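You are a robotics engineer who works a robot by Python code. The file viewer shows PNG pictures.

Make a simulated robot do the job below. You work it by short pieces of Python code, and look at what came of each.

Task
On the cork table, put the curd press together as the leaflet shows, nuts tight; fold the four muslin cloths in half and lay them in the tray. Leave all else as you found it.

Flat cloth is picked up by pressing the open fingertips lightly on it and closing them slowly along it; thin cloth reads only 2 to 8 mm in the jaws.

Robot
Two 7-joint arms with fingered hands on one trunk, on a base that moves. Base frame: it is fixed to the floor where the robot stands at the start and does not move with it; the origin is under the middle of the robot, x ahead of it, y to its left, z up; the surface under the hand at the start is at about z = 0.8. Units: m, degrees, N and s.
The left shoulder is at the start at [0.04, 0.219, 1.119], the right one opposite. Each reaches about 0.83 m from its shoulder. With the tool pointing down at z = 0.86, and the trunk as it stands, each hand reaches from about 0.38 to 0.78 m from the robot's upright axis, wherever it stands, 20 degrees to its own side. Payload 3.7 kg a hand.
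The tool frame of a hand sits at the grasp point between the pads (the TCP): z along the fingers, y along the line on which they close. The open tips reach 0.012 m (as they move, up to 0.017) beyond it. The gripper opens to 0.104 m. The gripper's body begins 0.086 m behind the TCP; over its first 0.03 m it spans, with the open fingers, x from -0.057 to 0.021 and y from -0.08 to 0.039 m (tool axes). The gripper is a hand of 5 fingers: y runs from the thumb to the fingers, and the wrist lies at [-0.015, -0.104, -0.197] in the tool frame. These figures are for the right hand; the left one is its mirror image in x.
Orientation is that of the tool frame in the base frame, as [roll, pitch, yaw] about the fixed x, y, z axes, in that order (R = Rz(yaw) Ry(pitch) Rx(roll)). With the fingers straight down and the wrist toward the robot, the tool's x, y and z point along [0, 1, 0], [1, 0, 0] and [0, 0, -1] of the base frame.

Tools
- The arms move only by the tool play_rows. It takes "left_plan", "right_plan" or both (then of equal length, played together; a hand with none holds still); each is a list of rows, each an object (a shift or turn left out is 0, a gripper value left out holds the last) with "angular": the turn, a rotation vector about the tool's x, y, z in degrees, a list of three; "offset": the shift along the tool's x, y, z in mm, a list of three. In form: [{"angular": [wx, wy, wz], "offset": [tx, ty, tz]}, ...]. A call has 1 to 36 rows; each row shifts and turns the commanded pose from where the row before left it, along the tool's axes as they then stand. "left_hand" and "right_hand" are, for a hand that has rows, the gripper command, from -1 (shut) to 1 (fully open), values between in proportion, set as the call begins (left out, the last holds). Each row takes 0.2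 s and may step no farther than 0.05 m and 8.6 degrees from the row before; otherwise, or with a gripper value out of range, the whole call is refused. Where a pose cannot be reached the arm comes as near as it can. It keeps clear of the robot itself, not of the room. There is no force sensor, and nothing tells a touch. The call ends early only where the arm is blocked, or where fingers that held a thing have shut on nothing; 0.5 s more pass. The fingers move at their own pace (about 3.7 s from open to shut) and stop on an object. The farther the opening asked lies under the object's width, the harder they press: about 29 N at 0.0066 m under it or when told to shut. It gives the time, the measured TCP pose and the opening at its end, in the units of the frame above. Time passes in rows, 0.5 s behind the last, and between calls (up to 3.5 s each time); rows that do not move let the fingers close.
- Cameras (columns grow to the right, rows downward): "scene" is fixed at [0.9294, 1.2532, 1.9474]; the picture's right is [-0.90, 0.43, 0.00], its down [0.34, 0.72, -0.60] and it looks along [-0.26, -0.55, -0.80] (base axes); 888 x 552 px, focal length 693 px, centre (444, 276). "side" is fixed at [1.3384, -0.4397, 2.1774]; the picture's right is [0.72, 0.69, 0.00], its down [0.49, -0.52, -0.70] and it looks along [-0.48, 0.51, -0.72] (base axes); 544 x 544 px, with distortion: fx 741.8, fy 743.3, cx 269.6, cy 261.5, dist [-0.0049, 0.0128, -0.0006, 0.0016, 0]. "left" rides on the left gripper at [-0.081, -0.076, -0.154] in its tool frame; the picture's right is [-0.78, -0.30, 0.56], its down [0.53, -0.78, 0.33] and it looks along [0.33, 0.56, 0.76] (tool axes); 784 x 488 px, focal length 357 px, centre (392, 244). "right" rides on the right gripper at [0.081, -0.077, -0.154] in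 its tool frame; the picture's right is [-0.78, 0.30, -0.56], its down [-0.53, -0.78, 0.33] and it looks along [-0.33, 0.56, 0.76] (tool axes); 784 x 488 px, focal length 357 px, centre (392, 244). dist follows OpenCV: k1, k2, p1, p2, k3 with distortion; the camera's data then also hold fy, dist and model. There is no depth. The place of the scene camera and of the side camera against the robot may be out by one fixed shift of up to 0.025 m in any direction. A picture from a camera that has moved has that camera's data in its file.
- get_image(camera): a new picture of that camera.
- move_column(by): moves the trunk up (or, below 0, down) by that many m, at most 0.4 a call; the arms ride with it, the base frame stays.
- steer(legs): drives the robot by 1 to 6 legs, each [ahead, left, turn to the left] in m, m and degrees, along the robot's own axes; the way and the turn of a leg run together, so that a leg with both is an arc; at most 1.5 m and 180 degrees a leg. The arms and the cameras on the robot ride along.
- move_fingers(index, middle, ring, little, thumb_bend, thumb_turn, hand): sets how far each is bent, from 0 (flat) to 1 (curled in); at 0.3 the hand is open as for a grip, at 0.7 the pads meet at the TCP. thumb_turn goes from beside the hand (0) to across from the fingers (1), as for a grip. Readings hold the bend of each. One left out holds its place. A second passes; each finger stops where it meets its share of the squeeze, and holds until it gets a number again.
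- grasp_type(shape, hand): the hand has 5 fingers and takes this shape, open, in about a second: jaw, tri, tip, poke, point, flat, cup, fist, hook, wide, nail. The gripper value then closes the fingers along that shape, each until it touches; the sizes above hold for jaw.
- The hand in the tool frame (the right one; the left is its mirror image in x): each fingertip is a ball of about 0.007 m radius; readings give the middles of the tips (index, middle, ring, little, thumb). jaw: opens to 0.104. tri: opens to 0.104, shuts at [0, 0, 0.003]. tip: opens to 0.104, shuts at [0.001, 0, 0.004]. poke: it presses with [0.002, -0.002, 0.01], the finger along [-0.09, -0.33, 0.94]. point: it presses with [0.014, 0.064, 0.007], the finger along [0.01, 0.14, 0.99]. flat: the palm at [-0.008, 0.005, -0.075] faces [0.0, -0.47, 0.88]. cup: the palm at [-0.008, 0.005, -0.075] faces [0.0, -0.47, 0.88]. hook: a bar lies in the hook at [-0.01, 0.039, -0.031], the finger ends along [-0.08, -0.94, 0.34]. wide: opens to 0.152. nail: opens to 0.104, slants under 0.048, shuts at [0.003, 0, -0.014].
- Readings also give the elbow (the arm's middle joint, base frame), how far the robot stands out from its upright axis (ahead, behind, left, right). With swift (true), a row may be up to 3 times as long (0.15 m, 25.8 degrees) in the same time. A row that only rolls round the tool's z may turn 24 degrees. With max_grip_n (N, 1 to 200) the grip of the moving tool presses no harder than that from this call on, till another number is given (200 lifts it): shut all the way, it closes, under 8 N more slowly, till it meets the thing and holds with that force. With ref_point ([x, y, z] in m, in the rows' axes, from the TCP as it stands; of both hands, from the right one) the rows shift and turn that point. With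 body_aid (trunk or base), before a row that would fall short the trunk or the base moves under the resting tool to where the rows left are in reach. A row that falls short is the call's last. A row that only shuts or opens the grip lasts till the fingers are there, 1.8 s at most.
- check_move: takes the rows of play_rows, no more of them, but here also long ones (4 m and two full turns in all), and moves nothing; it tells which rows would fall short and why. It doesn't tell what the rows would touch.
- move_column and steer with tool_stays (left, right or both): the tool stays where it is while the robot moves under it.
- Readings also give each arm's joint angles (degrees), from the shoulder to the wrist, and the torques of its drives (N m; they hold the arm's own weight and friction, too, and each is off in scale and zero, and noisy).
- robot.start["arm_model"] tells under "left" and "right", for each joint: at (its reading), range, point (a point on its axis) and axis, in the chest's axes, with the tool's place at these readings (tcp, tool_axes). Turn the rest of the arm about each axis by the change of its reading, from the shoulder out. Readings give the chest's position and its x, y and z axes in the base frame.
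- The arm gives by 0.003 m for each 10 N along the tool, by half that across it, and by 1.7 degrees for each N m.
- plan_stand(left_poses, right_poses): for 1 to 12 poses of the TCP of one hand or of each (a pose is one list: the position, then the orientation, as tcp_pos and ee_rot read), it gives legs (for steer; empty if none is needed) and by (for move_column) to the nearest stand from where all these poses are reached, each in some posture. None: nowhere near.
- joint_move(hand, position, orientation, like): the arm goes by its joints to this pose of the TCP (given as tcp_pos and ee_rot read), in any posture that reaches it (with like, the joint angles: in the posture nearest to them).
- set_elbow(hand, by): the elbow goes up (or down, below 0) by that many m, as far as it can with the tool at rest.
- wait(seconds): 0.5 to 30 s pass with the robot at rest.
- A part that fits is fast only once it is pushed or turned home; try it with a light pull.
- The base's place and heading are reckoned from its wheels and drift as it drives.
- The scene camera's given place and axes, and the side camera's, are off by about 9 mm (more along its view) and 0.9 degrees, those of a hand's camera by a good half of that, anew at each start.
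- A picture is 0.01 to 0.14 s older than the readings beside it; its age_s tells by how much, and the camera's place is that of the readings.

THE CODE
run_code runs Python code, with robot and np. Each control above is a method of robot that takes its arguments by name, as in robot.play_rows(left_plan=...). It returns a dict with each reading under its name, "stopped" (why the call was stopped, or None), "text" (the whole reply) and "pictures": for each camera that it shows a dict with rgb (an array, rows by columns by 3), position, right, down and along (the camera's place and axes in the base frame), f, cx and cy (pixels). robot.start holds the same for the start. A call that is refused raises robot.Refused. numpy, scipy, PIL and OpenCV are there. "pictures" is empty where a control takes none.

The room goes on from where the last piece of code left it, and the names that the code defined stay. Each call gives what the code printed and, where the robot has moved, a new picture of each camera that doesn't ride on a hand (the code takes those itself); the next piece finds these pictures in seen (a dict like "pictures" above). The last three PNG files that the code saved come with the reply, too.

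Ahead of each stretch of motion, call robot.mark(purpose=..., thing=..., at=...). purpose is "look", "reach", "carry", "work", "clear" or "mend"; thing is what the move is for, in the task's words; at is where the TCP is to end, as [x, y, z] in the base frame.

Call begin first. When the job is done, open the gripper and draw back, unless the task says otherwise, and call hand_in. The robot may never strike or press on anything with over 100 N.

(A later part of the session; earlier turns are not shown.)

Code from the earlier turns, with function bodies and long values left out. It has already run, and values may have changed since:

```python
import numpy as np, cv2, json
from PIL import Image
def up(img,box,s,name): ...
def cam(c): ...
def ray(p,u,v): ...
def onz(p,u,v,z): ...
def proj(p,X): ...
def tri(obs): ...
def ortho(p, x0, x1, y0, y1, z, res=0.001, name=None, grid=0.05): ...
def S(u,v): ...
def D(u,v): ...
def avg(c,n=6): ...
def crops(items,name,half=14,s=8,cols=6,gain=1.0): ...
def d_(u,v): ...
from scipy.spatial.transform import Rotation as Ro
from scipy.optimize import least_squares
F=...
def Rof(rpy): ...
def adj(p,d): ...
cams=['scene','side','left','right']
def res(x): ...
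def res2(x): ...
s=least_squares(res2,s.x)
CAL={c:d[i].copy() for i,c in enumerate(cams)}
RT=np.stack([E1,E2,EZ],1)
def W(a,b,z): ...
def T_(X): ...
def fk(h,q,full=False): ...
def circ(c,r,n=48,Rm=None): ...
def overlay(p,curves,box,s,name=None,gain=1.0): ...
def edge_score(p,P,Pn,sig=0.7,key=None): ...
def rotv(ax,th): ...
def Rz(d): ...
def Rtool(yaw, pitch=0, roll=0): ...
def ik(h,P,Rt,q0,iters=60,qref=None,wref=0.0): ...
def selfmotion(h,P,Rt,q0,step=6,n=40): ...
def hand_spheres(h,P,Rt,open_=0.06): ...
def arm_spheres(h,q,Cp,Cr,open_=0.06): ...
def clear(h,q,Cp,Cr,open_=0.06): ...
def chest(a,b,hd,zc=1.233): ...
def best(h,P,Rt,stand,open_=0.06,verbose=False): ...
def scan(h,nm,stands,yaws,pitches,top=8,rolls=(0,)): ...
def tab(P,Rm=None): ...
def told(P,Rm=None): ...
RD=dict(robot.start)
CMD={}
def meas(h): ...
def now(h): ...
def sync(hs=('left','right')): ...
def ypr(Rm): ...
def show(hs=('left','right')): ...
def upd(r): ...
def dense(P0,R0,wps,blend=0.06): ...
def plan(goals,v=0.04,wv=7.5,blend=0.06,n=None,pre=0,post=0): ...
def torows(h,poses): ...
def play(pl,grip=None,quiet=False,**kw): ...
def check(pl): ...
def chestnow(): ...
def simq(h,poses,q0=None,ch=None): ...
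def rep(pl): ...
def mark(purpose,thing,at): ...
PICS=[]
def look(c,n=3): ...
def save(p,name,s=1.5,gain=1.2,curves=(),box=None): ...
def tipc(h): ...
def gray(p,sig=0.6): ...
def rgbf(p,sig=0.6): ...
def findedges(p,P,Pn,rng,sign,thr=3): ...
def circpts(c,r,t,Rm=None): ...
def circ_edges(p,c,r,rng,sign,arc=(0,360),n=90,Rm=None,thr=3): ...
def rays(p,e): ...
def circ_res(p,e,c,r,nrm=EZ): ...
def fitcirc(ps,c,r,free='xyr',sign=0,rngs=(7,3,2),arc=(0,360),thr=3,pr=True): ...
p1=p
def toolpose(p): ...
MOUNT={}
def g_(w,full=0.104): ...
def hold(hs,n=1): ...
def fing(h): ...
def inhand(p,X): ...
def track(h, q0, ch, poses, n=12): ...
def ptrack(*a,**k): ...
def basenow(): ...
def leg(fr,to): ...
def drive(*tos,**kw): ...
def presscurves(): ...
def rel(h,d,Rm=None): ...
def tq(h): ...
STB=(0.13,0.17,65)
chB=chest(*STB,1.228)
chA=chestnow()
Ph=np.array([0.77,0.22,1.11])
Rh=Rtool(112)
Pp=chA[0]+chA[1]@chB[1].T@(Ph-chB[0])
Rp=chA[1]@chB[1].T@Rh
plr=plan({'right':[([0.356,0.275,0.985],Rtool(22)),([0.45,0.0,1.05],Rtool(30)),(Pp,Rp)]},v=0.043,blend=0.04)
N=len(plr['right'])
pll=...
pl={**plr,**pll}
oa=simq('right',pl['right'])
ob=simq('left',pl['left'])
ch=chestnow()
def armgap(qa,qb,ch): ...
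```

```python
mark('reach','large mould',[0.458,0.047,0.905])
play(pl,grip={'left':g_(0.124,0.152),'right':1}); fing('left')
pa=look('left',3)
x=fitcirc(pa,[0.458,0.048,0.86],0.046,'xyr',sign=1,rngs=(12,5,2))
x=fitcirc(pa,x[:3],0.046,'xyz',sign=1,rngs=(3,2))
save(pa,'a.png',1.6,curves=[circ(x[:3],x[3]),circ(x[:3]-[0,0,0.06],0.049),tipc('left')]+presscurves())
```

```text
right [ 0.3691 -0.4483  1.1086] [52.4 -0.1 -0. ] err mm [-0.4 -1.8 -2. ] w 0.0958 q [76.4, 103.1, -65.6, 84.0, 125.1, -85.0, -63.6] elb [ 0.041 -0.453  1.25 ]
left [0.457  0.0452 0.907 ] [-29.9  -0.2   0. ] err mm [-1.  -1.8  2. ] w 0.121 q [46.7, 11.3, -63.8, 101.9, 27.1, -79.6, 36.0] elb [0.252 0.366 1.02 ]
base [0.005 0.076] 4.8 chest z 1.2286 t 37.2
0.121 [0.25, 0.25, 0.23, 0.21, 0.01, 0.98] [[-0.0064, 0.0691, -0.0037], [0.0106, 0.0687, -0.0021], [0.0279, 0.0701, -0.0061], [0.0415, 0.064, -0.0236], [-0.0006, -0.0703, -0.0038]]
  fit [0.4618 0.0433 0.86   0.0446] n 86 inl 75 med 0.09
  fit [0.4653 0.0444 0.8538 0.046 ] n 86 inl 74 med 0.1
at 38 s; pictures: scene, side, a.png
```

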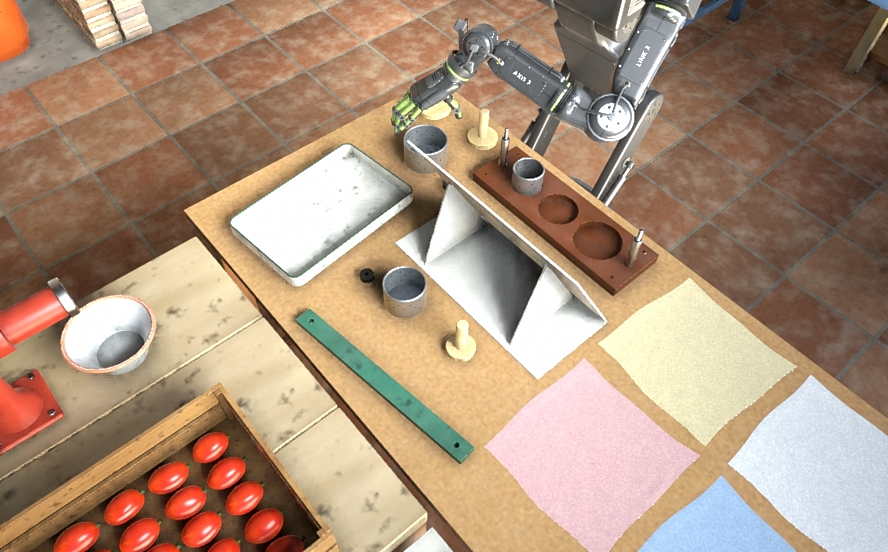

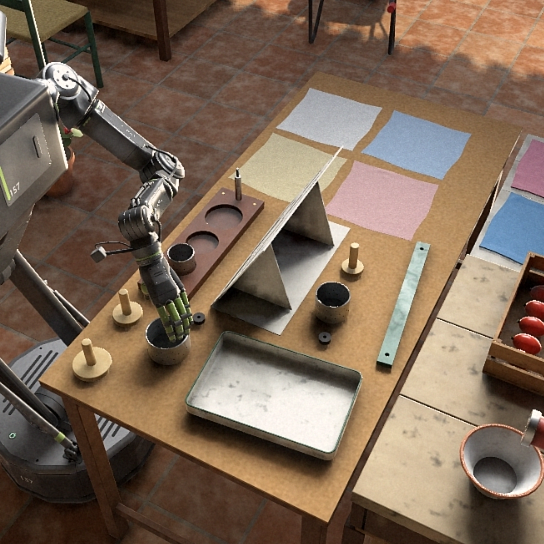

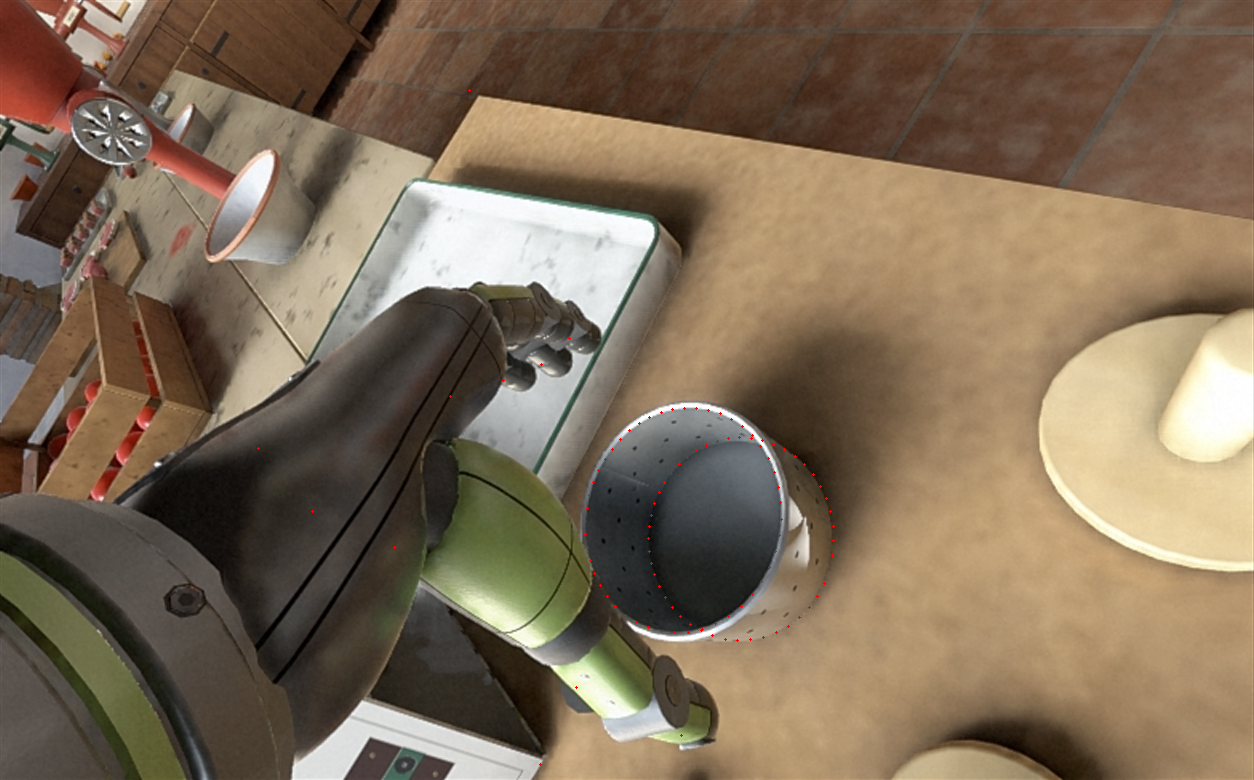

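```python
for i,p_ in enumerate(PICS): print(i,p_['cam'],p_['rd']['clock'],end=' | ')
prr=look('right',3)
def tipcrop(p,center,half=45,s=6,gain=1.8):
    u,v=center; t=overlay(p,[],(u-half,v-half,u+half,v+half),s,None,gain)
    for k in range(int(u-half)//10*10+10,int(u+half),10):
        cv2.line(t,(int((k-u+half)*s),0),(int((k-u+half)*s),6),(255,255,0),1);cv2.putText(t,str(k),(int((k-u+half)*s)-12,18),0,0.35,(255,255,0),1)
    for k in range(int(v-half)//10*10+10,int(v+half),10):
        cv2.line(t,(0,int((k-v+half)*s)),(6,int((k-v+half)*s)),(255,255,0),1);cv2.putText(t,str(k),(8,int((k-v+half)*s)+4),0,0.35,(255,255,0),1)
    return t
Image.fromarray(np.vstack([np.hstack([tipcrop(pa,(345,220)),tipcrop(pa,(420,440))]),np.hstack([tipcrop(PICS[4],(355,230)),tipcrop(PICS[4],(420,415))])])).save('a.png')
Image.fromarray(np.vstack([np.hstack([tipcrop(PICS[3],(435,230)),tipcrop(PICS[3],(370,415))]),np.hstack([tipcrop(p1,(435,230)),tipcrop(p1,(370,415))])])).save('b.png')
```

```text
0 scene 0.0 | 1 side 0.0 | 2 left 0.0 | 3 right 0.0 | 4 left 2.4 | 5 right 5.7 | 6 right 11.3 | 7 right 11.3 | 8 scene 11.3 | 9 side 11.3 | 10 right 15.2 | 11 right 18.7 | 12 right 20.0 | 13 right 20.8 | 14 right 24.9 | 15 left 24.9 | 16 scene 24.9 | 17 side 24.9 | 18 right 27.3 | 19 right 28.9 | 20 left 37.2 |
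at 41 s; pictures: a.png, b.png
```

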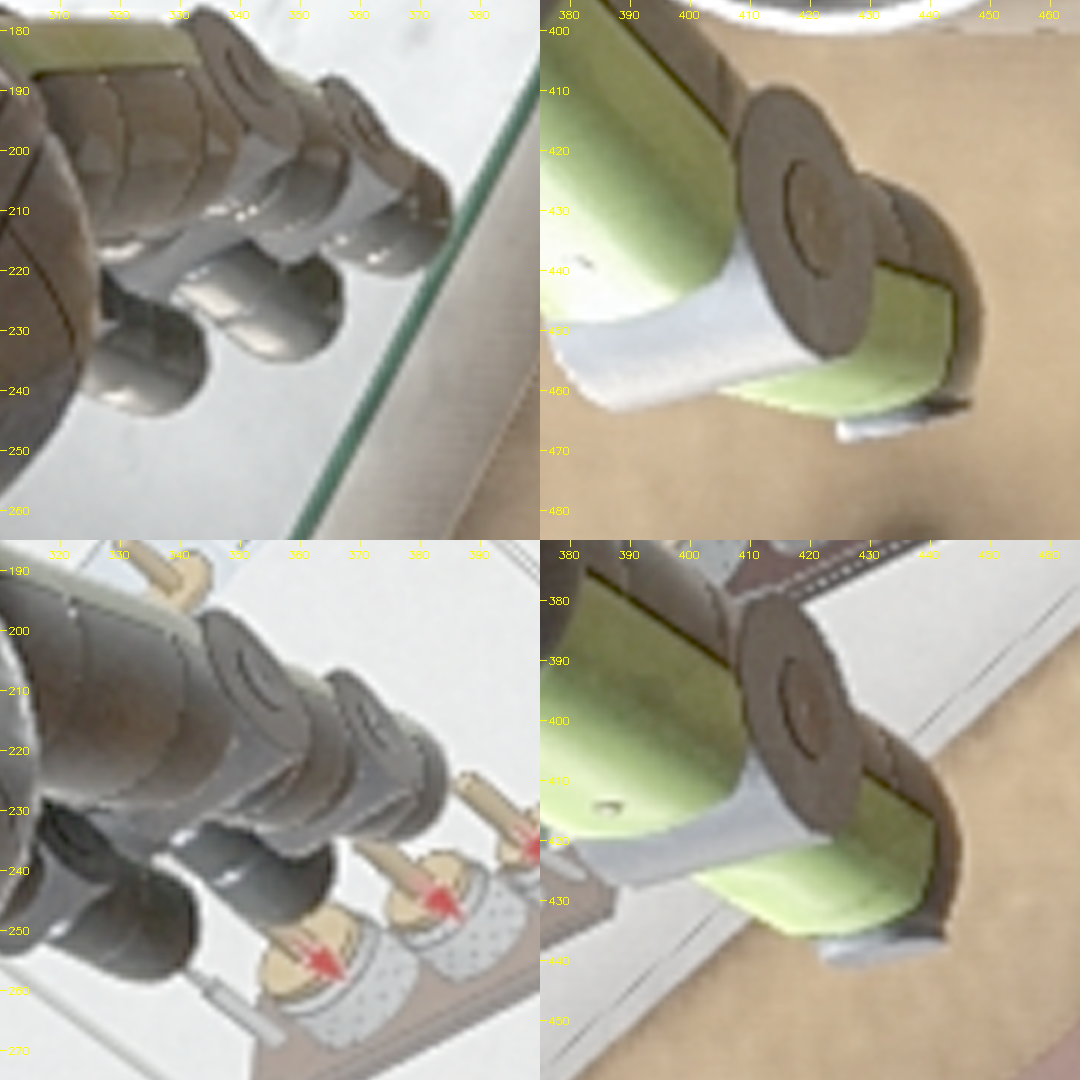

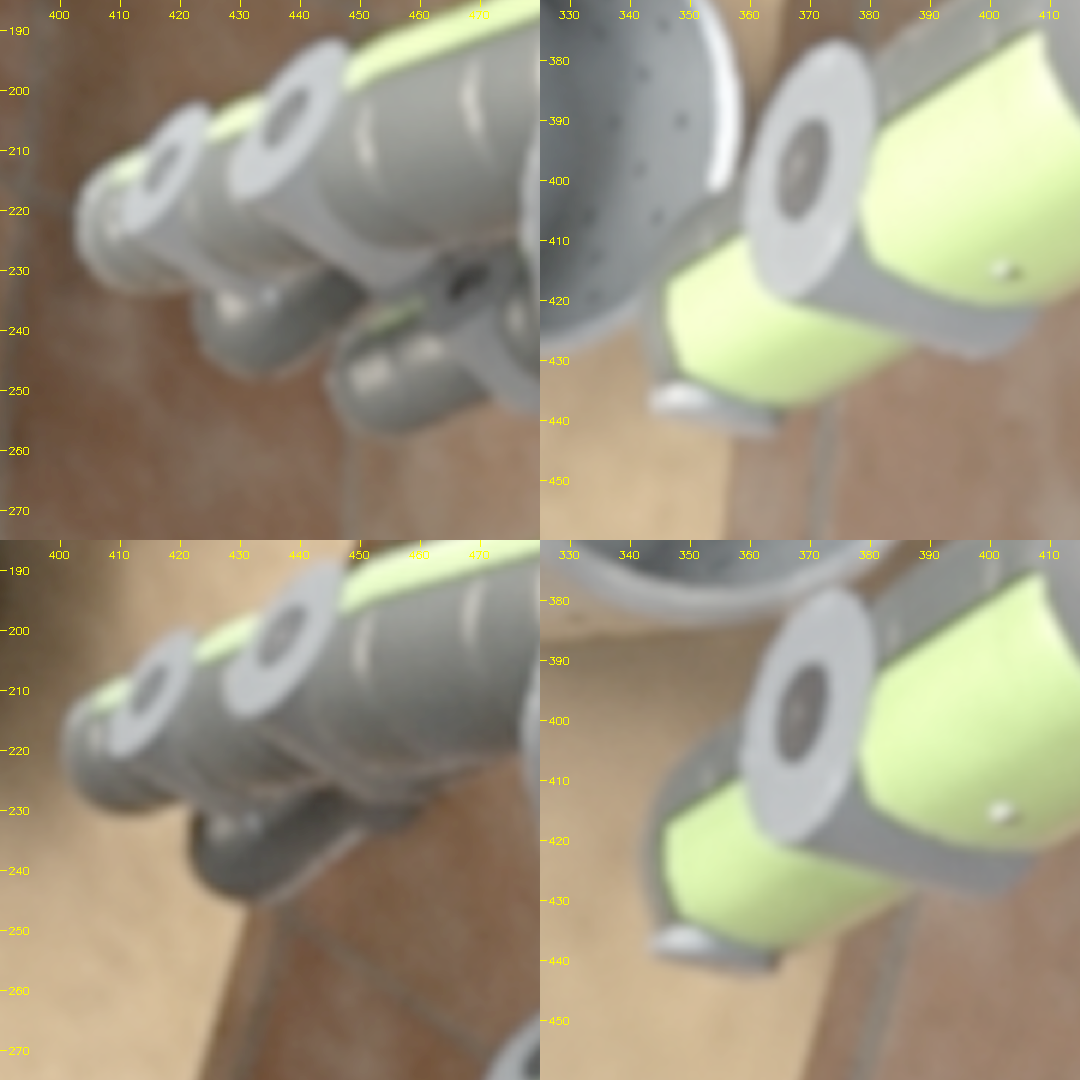

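```python
TO=[(20,{0:(364.6,210.5),1:(347,224.8),2:(324.5,234),4:(430.3,446)}),(4,{0:(373.8,224.3),1:(355.3,239),2:(332.6,248.3),4:(428,420)}),
    (3,{0:(413,223.5),1:(432.2,237.6),2:(455,247.2),4:(359,422)}),(5,{0:(411,220.3),1:(431.7,235),4:(359,422)})]
def toolcam(h,d):
    m=MOUNT[h]; return adj({'position':NOM[h],'right':m[1][:,0],'down':m[1][:,1],'along':m[1][:,2],'f':356.7,'cx':392.,'cy':244.},d)
NOM={h:MOUNT[h][0] for h in MOUNT}
# mount from all readings
for h in('left','right'):
    ms=[];rs=[]
    for p_ in PICS:
        if p_['cam']==h and p_['id'] not in(6,):
            Rm=Rof(p_['rd'][h+'_ee_rot']);raw=p_['raw']; ms.append(Rm.T@(raw['position']-p_['rd'][h+'_tcp_pos'])); rs.append(Rm.T@np.stack([raw['right'],raw['down'],raw['along']],1))
    print(h,np.median(ms,0).round(4),np.std(ms,0).round(4)); MOUNT[h]=(np.median(ms,0),Ro.from_matrix(rs).mean().as_matrix())
NOM={h:MOUNT[h][0] for h in MOUNT}
def res3(x):
    d=x[:24].reshape(4,6); mc=x[-12:].reshape(2,6)  # true mounts; d[2:] = mount + arm error
    r=list(res2(x[:-12]))
    n0=2*sum(len(v) for v in F.values()); 
    for i in(2,3):
        r[n0+6*i:n0+6*i+6]=list((d[i,:3]-mc[i-2,:3])/0.0025)+list((d[i,3:]-mc[i-2,3:])/np.radians(0.25))
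        r+=list(mc[i-2,:3]/0.0035)+list(mc[i-2,3:]/np.radians(0.35))
    for pid,o in TO:
        h=PICS[pid]['cam'];c=toolcam(h,mc[0 if h=='left' else 1]);ft=PICS[pid]['rd'][h+'_fingertips']
        for k,uv in o.items(): r+=list((proj(c,ft[k])[0]-uv)/(1.2 if k<4 else 2.5))
    return np.array(r)
s3=least_squares(res3,np.r_[s.x,np.zeros(12)]); print(s3.cost,'ZT',s3.x[-13],res3(s3.x)[-30:].round(1))
mc=s3.x[-12:].reshape(2,6)
for i,h in enumerate(('left','right')): print(h,(mc[i,:3]*1000).round(1),np.degrees(mc[i,3:]).round(2),'old',(CAL[h][:3]*1000).round(1),np.degrees(CAL[h][3:]).round(2),'tool pos',toolcam(h,mc[i])['position'].round(4),toolcam(h,CAL[h])['position'].round(4))
for i in range(2): print((s3.x[6*i:6*i+3]*1000).round(1),(CAL[cams[i]][:3]*1000).round(1))
```

```text
left [-0.0819 -0.0761 -0.1531] [0.0001 0.0004 0.0002]
right [ 0.0814 -0.0773 -0.1547] [0.0003 0.0001 0.0001]
28.129552025147845 ZT 0.8000888962574993 [-0.6 -1.8 -0.6 -0.5 -1.1  0.3  1.   0.7  0.7  0.6  0.2 -0.3  0.3  1.7
  0.1 -0.7  0.3 -0.2  1.1 -1.2  0.5  1.7 -0.3 -0.5 -0.2 -0.2 -0.8  0.2
 -1.   0.1]
left [  0.5  -0.2 -11.1] [-0.04 -0.15 -0.35] old [ 3.3 -1.6 -6.8] [ 0.07  0.28 -0.12] tool pos [-0.0862 -0.0822 -0.1614] [-0.0876 -0.0796 -0.1569]
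right [-2.8  1.2 -5.3] [ 0.12 -0.14  0.21] old [-3.   0.  -6.5] [ 0.19 -0.4  -0.04] tool pos [ 0.0848 -0.0821 -0.1568] [ 0.0859 -0.0818 -0.158 ]
[-2.4 -3.7 20.6] [-1.3 -3.  22.5]
[-15.6   8.5 -18.9] [-14.6   8.6 -16.8]
at 41 s; pictures: none, as the robot has not moved
```

```python
CAL['left']=mc[0].copy();CAL['right']=mc[1].copy()
def recal(p):
    q=adj(p['raw'],CAL[p['cam']]); Rm,t=p['fix'] if p['cam'] in('left','right') else (RT.T,np.zeros(3))
    p['position']=Rm@q['position']+t
    for k in('right','down','along'): p[k]=Rm@q[k]
for p_ in PICS: recal(p_)
x=fitcirc(PICS[13],[0.460,-0.044,0.858],0.0302,'xyz',sign=1); print('S in hand',inhand(PICS[13],x[:3]))
pa=look('left',3)
x=fitcirc(pa,[0.462,0.045,0.86],0.046,'xyr',sign=1,rngs=(12,5,2))
x=fitcirc(pa,x[:3],0.046,'xyz',sign=1,rngs=(3,2))
Rg=Rtool(-30); tgt=x[:3]-Rg@np.array([0.003,0,0]); tgt[2]=0.841; print(tgt)
mark('reach','large mould',tgt)
play(plan({'left':[([tgt[0],tgt[1],0.885],Rg),(tgt,Rg)]},v=0.02,blend=0.02))
pb=look('left',3); x=fitcirc(pb,x[:3],0.046,'xyz',sign=1,rngs=(6,3,2)); print(inhand(pb,x[:3]))
save(pb,'a.png',2.4,curves=[circ(x[:3],x[3]),circ(x[:3]-[0,0,0.06],0.049),tipc('left')],box=(200,130,620,488),gain=1.4)
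```

```text
fit [ 0.4576 -0.044   0.8588  0.0302] n 59 inl 56 med 0.16
S in hand [-0.00207063 -0.00072316 -0.01982519]
  fit [0.4641 0.0481 0.86   0.0459] n 87 inl 75 med 0.13
  fit [0.4644 0.0482 0.8594 0.046 ] n 87 inl 75 med 0.13
[0.46292337 0.04563986 0.841     ]
left [0.4625 0.0435 0.8433] [-30.   -0.2   0.1] err mm [-0.4 -2.2  2.3] w 0.121 q [41.9, 11.1, -66.4, 94.4, 22.7, -70.0, 34.6] elb [0.234 0.363 1.   ]
base [0.005 0.076] 4.8 chest z 1.2286 t 45.5
  fit [0.4641 0.0482 0.858  0.046 ] n 67 inl 62 med 0.14
[ 0.00480394 -0.00128743 -0.01505222]
at 46 s; pictures: scene, side, a.png
```

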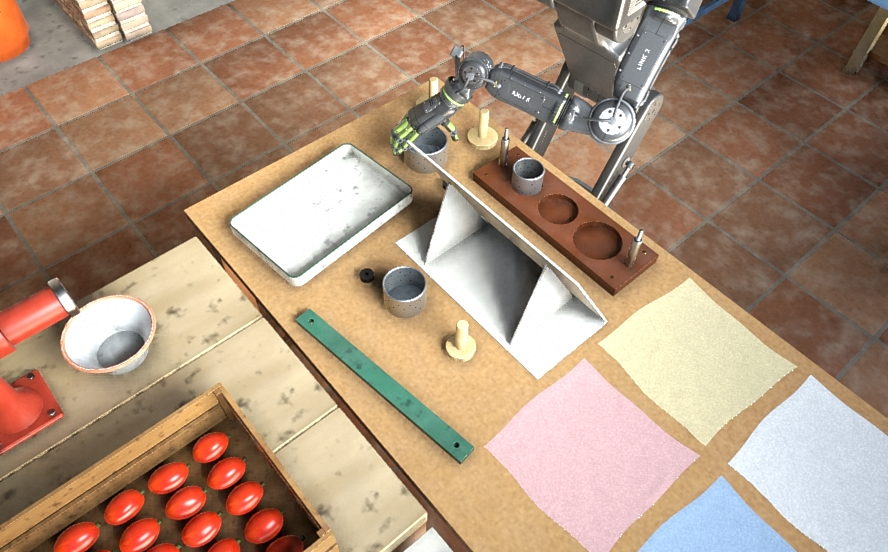

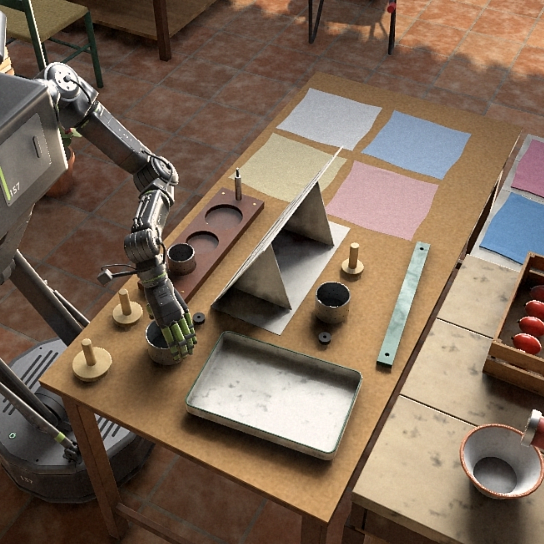

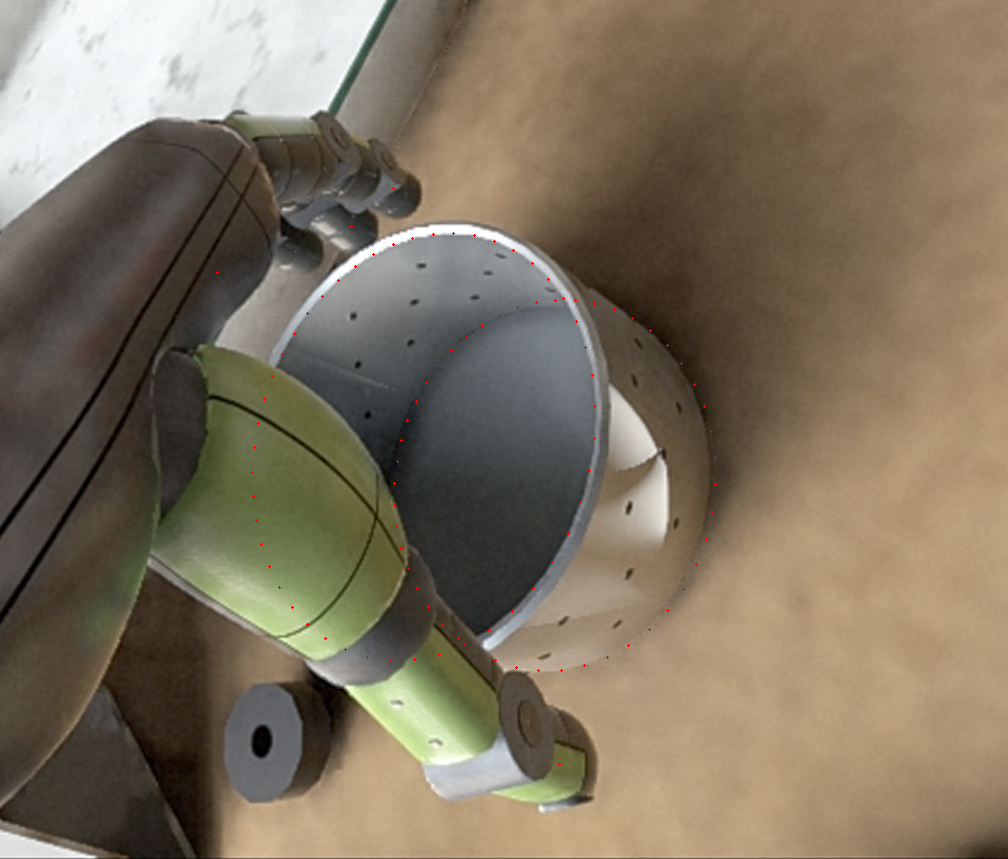

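```python
mark('reach','large mould',tgt)
play(hold('left',1),grip={'left':g_(0.0915,0.152)},max_grip_n=10); fing('left')
pb=look('left',3); x=fitcirc(pb,x[:3],0.046,'xyz',sign=1,rngs=(6,3,2)); HL=inhand(pb,x[:3]);print(HL)
save(pb,'a.png',2.4,curves=[circ(x[:3],x[3]),circ(x[:3]-[0,0,0.06],0.049),tipc('left')],box=(200,130,620,488),gain=1.4)
```

```text
left [0.4626 0.0431 0.8443] [-30.   -0.2   0.1] err mm [-0.3 -2.5  3.3] w 0.103 q [42.0, 11.0, -66.3, 94.3, 22.8, -70.1, 34.6] elb [0.235 0.363 1.001]
base [0.005 0.076] 4.8 chest z 1.2286 t 48.1
0.103 [0.29, 0.33, 0.35, 0.35, 0.29, 0.97] [[-0.0076, 0.0589, 0.0029], [0.0106, 0.0561, 0.0045], [0.0273, 0.0541, -0.0004], [0.0435, 0.0524, -0.0169], [0.0003, -0.0602, 0.0011]]
  fit [0.4643 0.0483 0.8581 0.046 ] n 64 inl 58 med 0.12
[ 0.00512755 -0.00160242 -0.01430309]
at 49 s; pictures: scene, side, a.png
```

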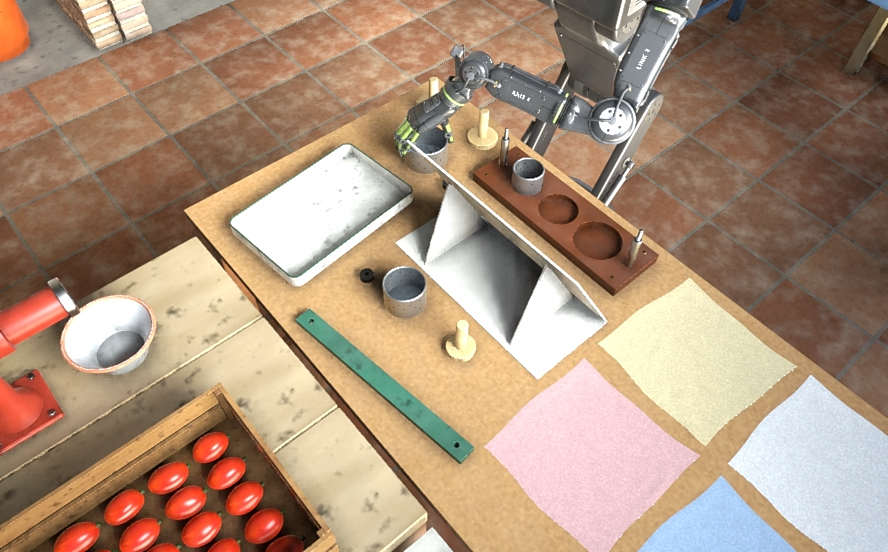

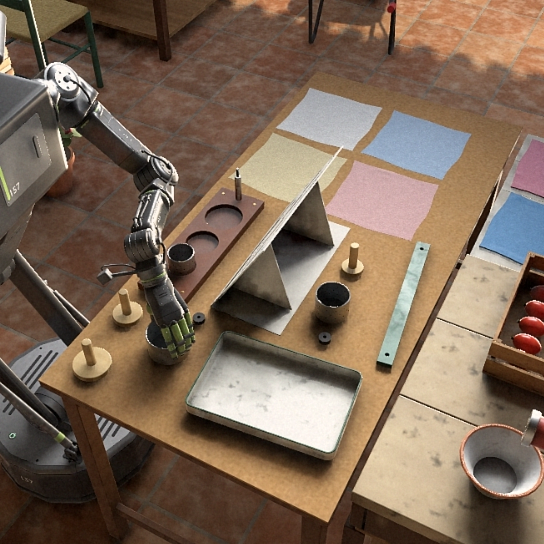

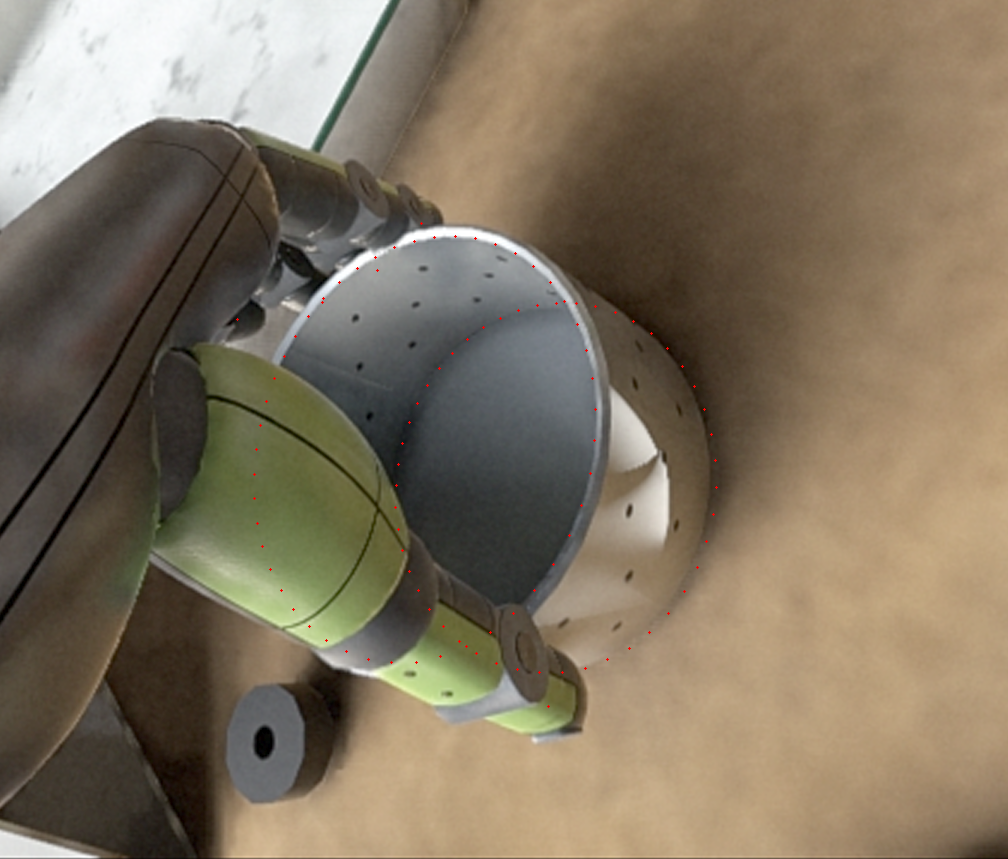

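```python
r=upd(robot.wait(seconds=0.5)); show(['left']); fing('left'); print(r['text'][-700:])
pb=look('left',3); x=fitcirc(pb,x[:3],0.046,'xyz',sign=1,rngs=(6,3,2)); HL=inhand(pb,x[:3]);print(HL)
save(pb,'a.png',2.4,curves=[circ(x[:3],x[3]),circ(x[:3]-[0,0,0.06],0.049),tipc('left')],box=(200,130,620,488),gain=1.4)
a=save(look('scene',4),None,6,box=(370,50,540,200),gain=1.0); b=save(look('side',4),None,6,box=(100,230,230,380),gain=1.5)
Image.fromarray(np.hstack([a,b])).save('b.png')
```

```text
left [0.4628 0.043  0.844 ] [-30.   -0.    0.1] err mm [-0.1 -2.7  3. ] w 0.0958 q [41.9, 11.1, -66.4, 94.4, 22.6, -69.9, 34.6] elb [0.234 0.363 1.   ]
base [0.005 0.076] 4.8 chest z 1.2286 t 51.7
0.0958 [0.29, 0.34, 0.35, 0.35, 0.34, 0.97] [[-0.0062, 0.059, 0.0027], [0.0106, 0.0546, 0.004], [0.0273, 0.0541, -0.0004], [0.0435, 0.0524, -0.0169], [-0.0005, -0.0583, 0.0017]]
_rot: [-179.9, 0.0, 157.4]
right_grip_width: 0.0958
right_shape: tri
right_bend: [0.3, 0.3, 0.95, 0.96, 0.35, 0.97]
right_fingertips: [[0.0093, 0.0595, 0.0029], [-0.0084, 0.059, 0.004], [-0.0251, -0.0071, -0.0557], [-0.0352, -0.0081, -0.0617], [-0.0005, -0.0588, 0.0021]]
right_joint angles: [76.3, 103.2, -65.6, 84.2, 125.1, -84.9, -63.5]
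right_joint torques: [2.96, 3.75, 7.58, -0.26, 0.78, 0.26, 0.03]
right_elbow: [0.156, -0.427, 1.2499]
trunk travel left (down, up): [-0.466, 0.005]
robot x, y, heading: [-0.0147, 0.0749, 19.8]
stands out: [0.53, 0.29, 0.32, 0.7]
chest position: [-0.0151, 0.0736, 1.2286]
chest axes: [[0.9383, 0.3458, -0.0011], [-0.3458, 0.9383, 0.0026], [0.002, -0.0021, 1.0]]
  fit [0.4642 0.0484 0.858  0.046 ] n 66 inl 59 med 0.14
[ 0.00518473 -0.00179994 -0.01431928]
at 56 s; pictures: scene, side, a.png, b.png
```

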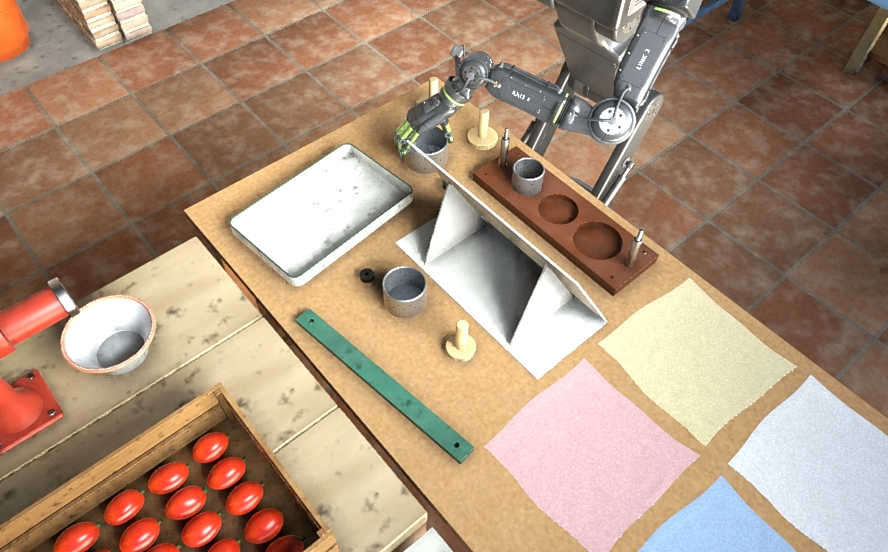

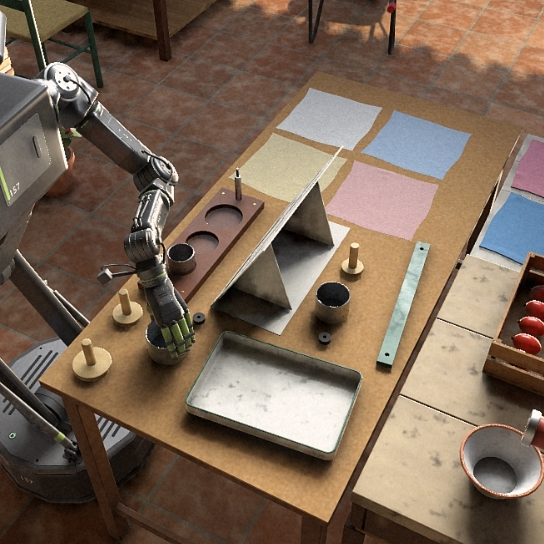

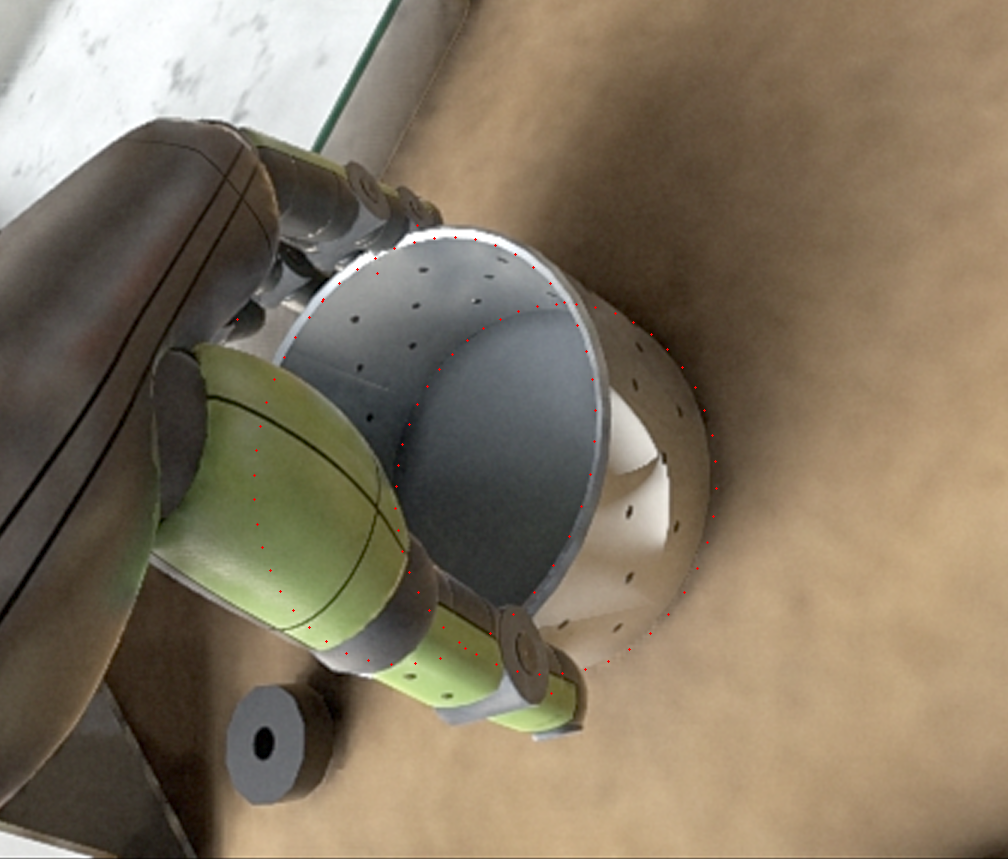

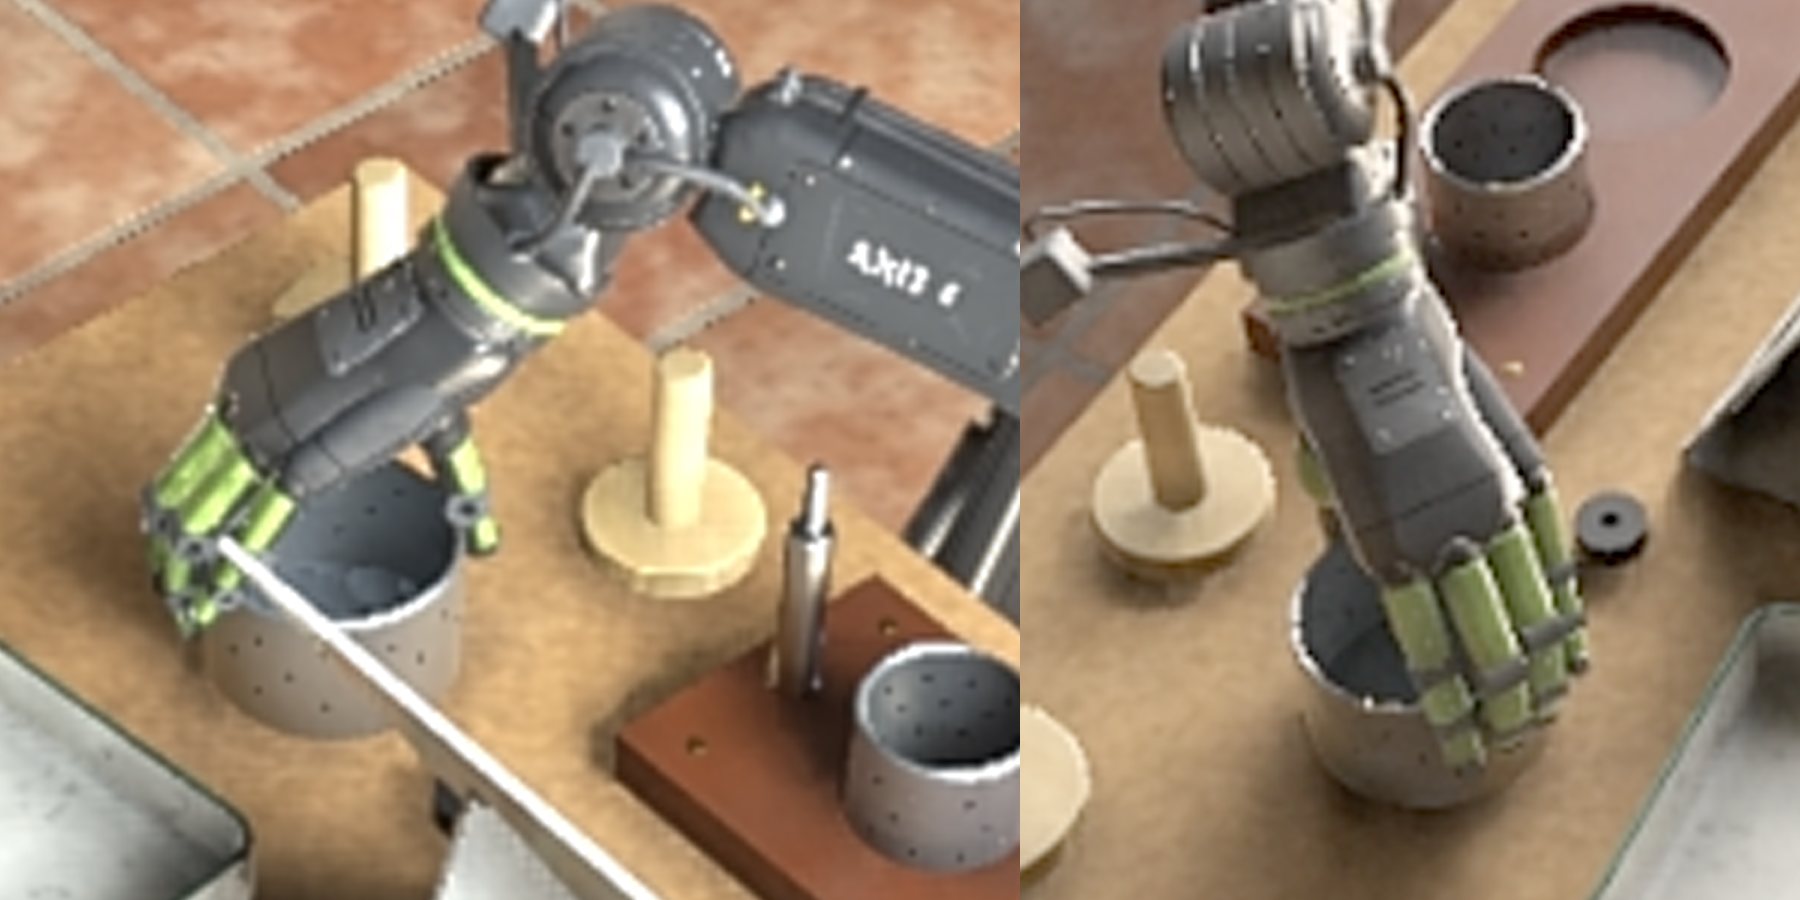

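```python
def syncp(p): CMD[p['cam']]=told(*toolpose(p))
sync()
play(hold('left',1),grip={'left':g_(0.086,0.152)},max_grip_n=10); fing('left')
pb=look('left',3); x=fitcirc(pb,x[:3],0.046,'xyz',sign=1,rngs=(6,3,2)); HL=inhand(pb,x[:3]);print(HL)
save(pb,'a.png',2.4,curves=[circ(x[:3],x[3]),circ(x[:3]-[0,0,0.06],0.049),tipc('left')],box=(200,130,620,488),gain=1.4)
```

```text
left [0.463  0.0428 0.8441] [-30.   -0.    0.1] err mm [ 0.2 -0.1  0.1] w 0.095 q [41.9, 11.1, -66.4, 94.4, 22.5, -69.8, 34.6] elb [0.234 0.363 1.   ]
base [0.005 0.076] 4.8 chest z 1.2286 t 58.2
0.095 [0.29, 0.34, 0.35, 0.35, 0.34, 0.97] [[-0.006, 0.059, 0.0032], [0.0106, 0.0546, 0.004], [0.0273, 0.0541, -0.0004], [0.0435, 0.0524, -0.0169], [-0.0005, -0.0587, 0.0017]]
  fit [0.4642 0.0486 0.8578 0.046 ] n 65 inl 56 med 0.12
[ 0.00531777 -0.00198302 -0.01398864]
at 59 s; pictures: scene, side, a.png
```

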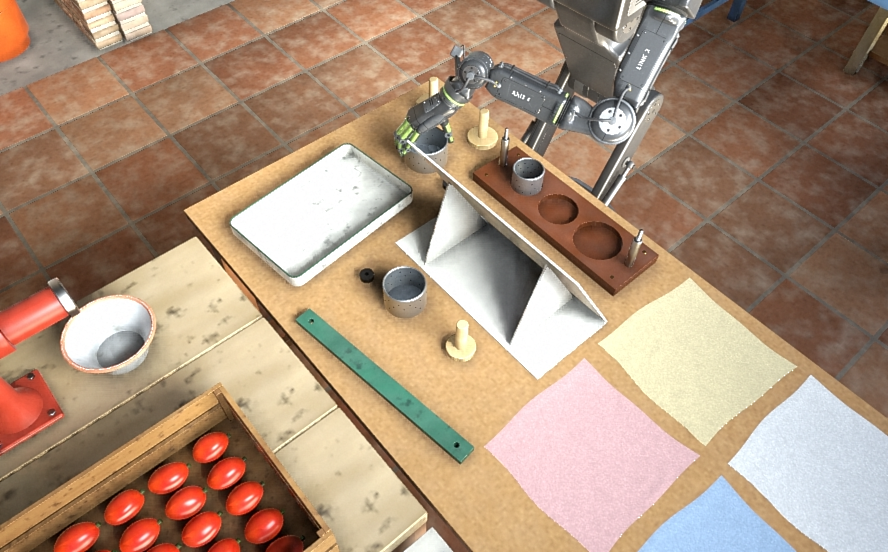

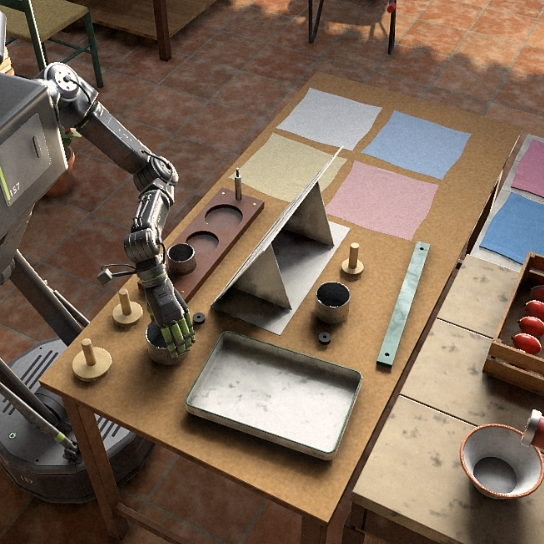

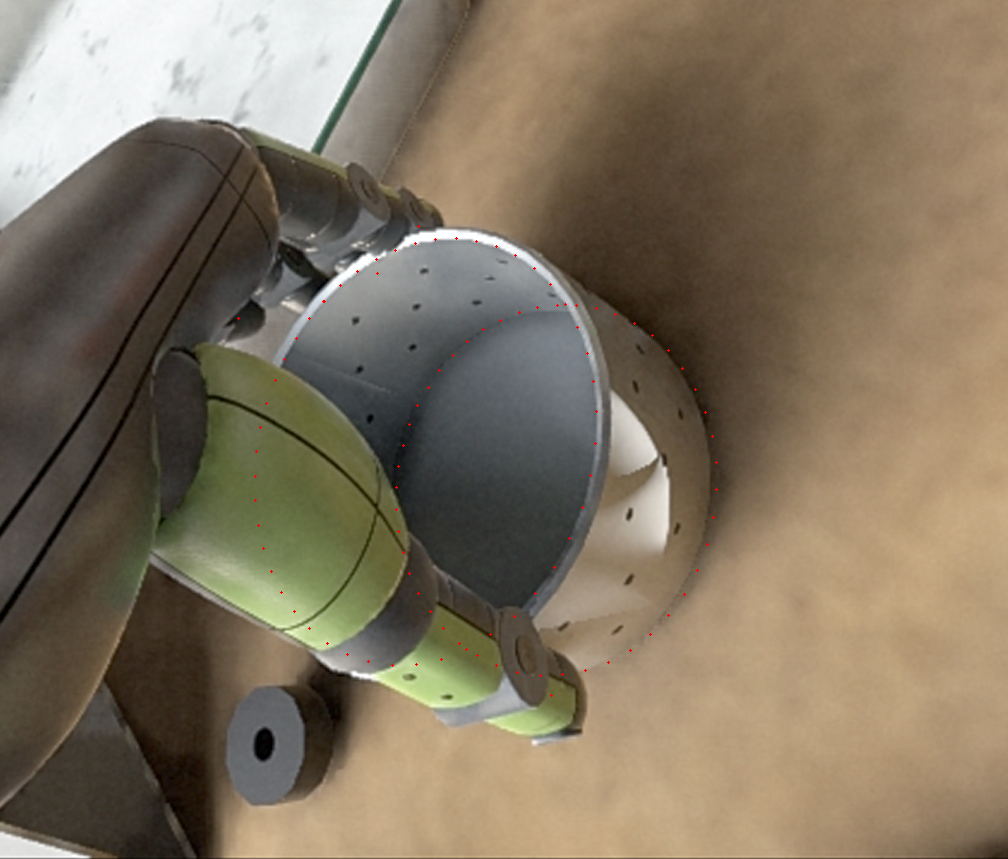

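```python
mark('carry','large mould',[0.36,0.477,0.88])
play(plan({'left':[rel('left',[0,0,0.03])]},v=0.012)); fing('left')
pb=look('left',3); P,Rm=toolpose(pb); x=fitcirc(pb,P+Rm@HL,0.046,'xyz',sign=1,rngs=(6,3,2)); print(inhand(pb,x[:3]))
save(pb,'a.png',2.4,curves=[circ(x[:3],x[3]),circ(x[:3]-[0,0,0.06],0.049),tipc('left')],box=(200,130,620,488),gain=1.4)
```

```text
left [0.4625 0.0439 0.8729] [-30.   -0.2   0.1] err mm [-0.3  0.9 -1.1] w 0.095 q [43.9, 11.0, -64.8, 97.6, 24.6, -74.5, 34.7] elb [0.242 0.364 1.008]
base [0.005 0.076] 4.8 chest z 1.2286 t 61.2
0.095 [0.3, 0.34, 0.35, 0.35, 0.34, 0.97] [[-0.006, 0.0579, 0.0033], [0.0106, 0.0546, 0.004], [0.0273, 0.0541, -0.0004], [0.0435, 0.0524, -0.0169], [-0.0005, -0.0587, 0.0017]]
  fit [0.4659 0.0498 0.883  0.046 ] n 66 inl 58 med 0.22
[ 0.00673819 -0.00026767 -0.01018832]
at 62 s; pictures: scene, side, a.png
```

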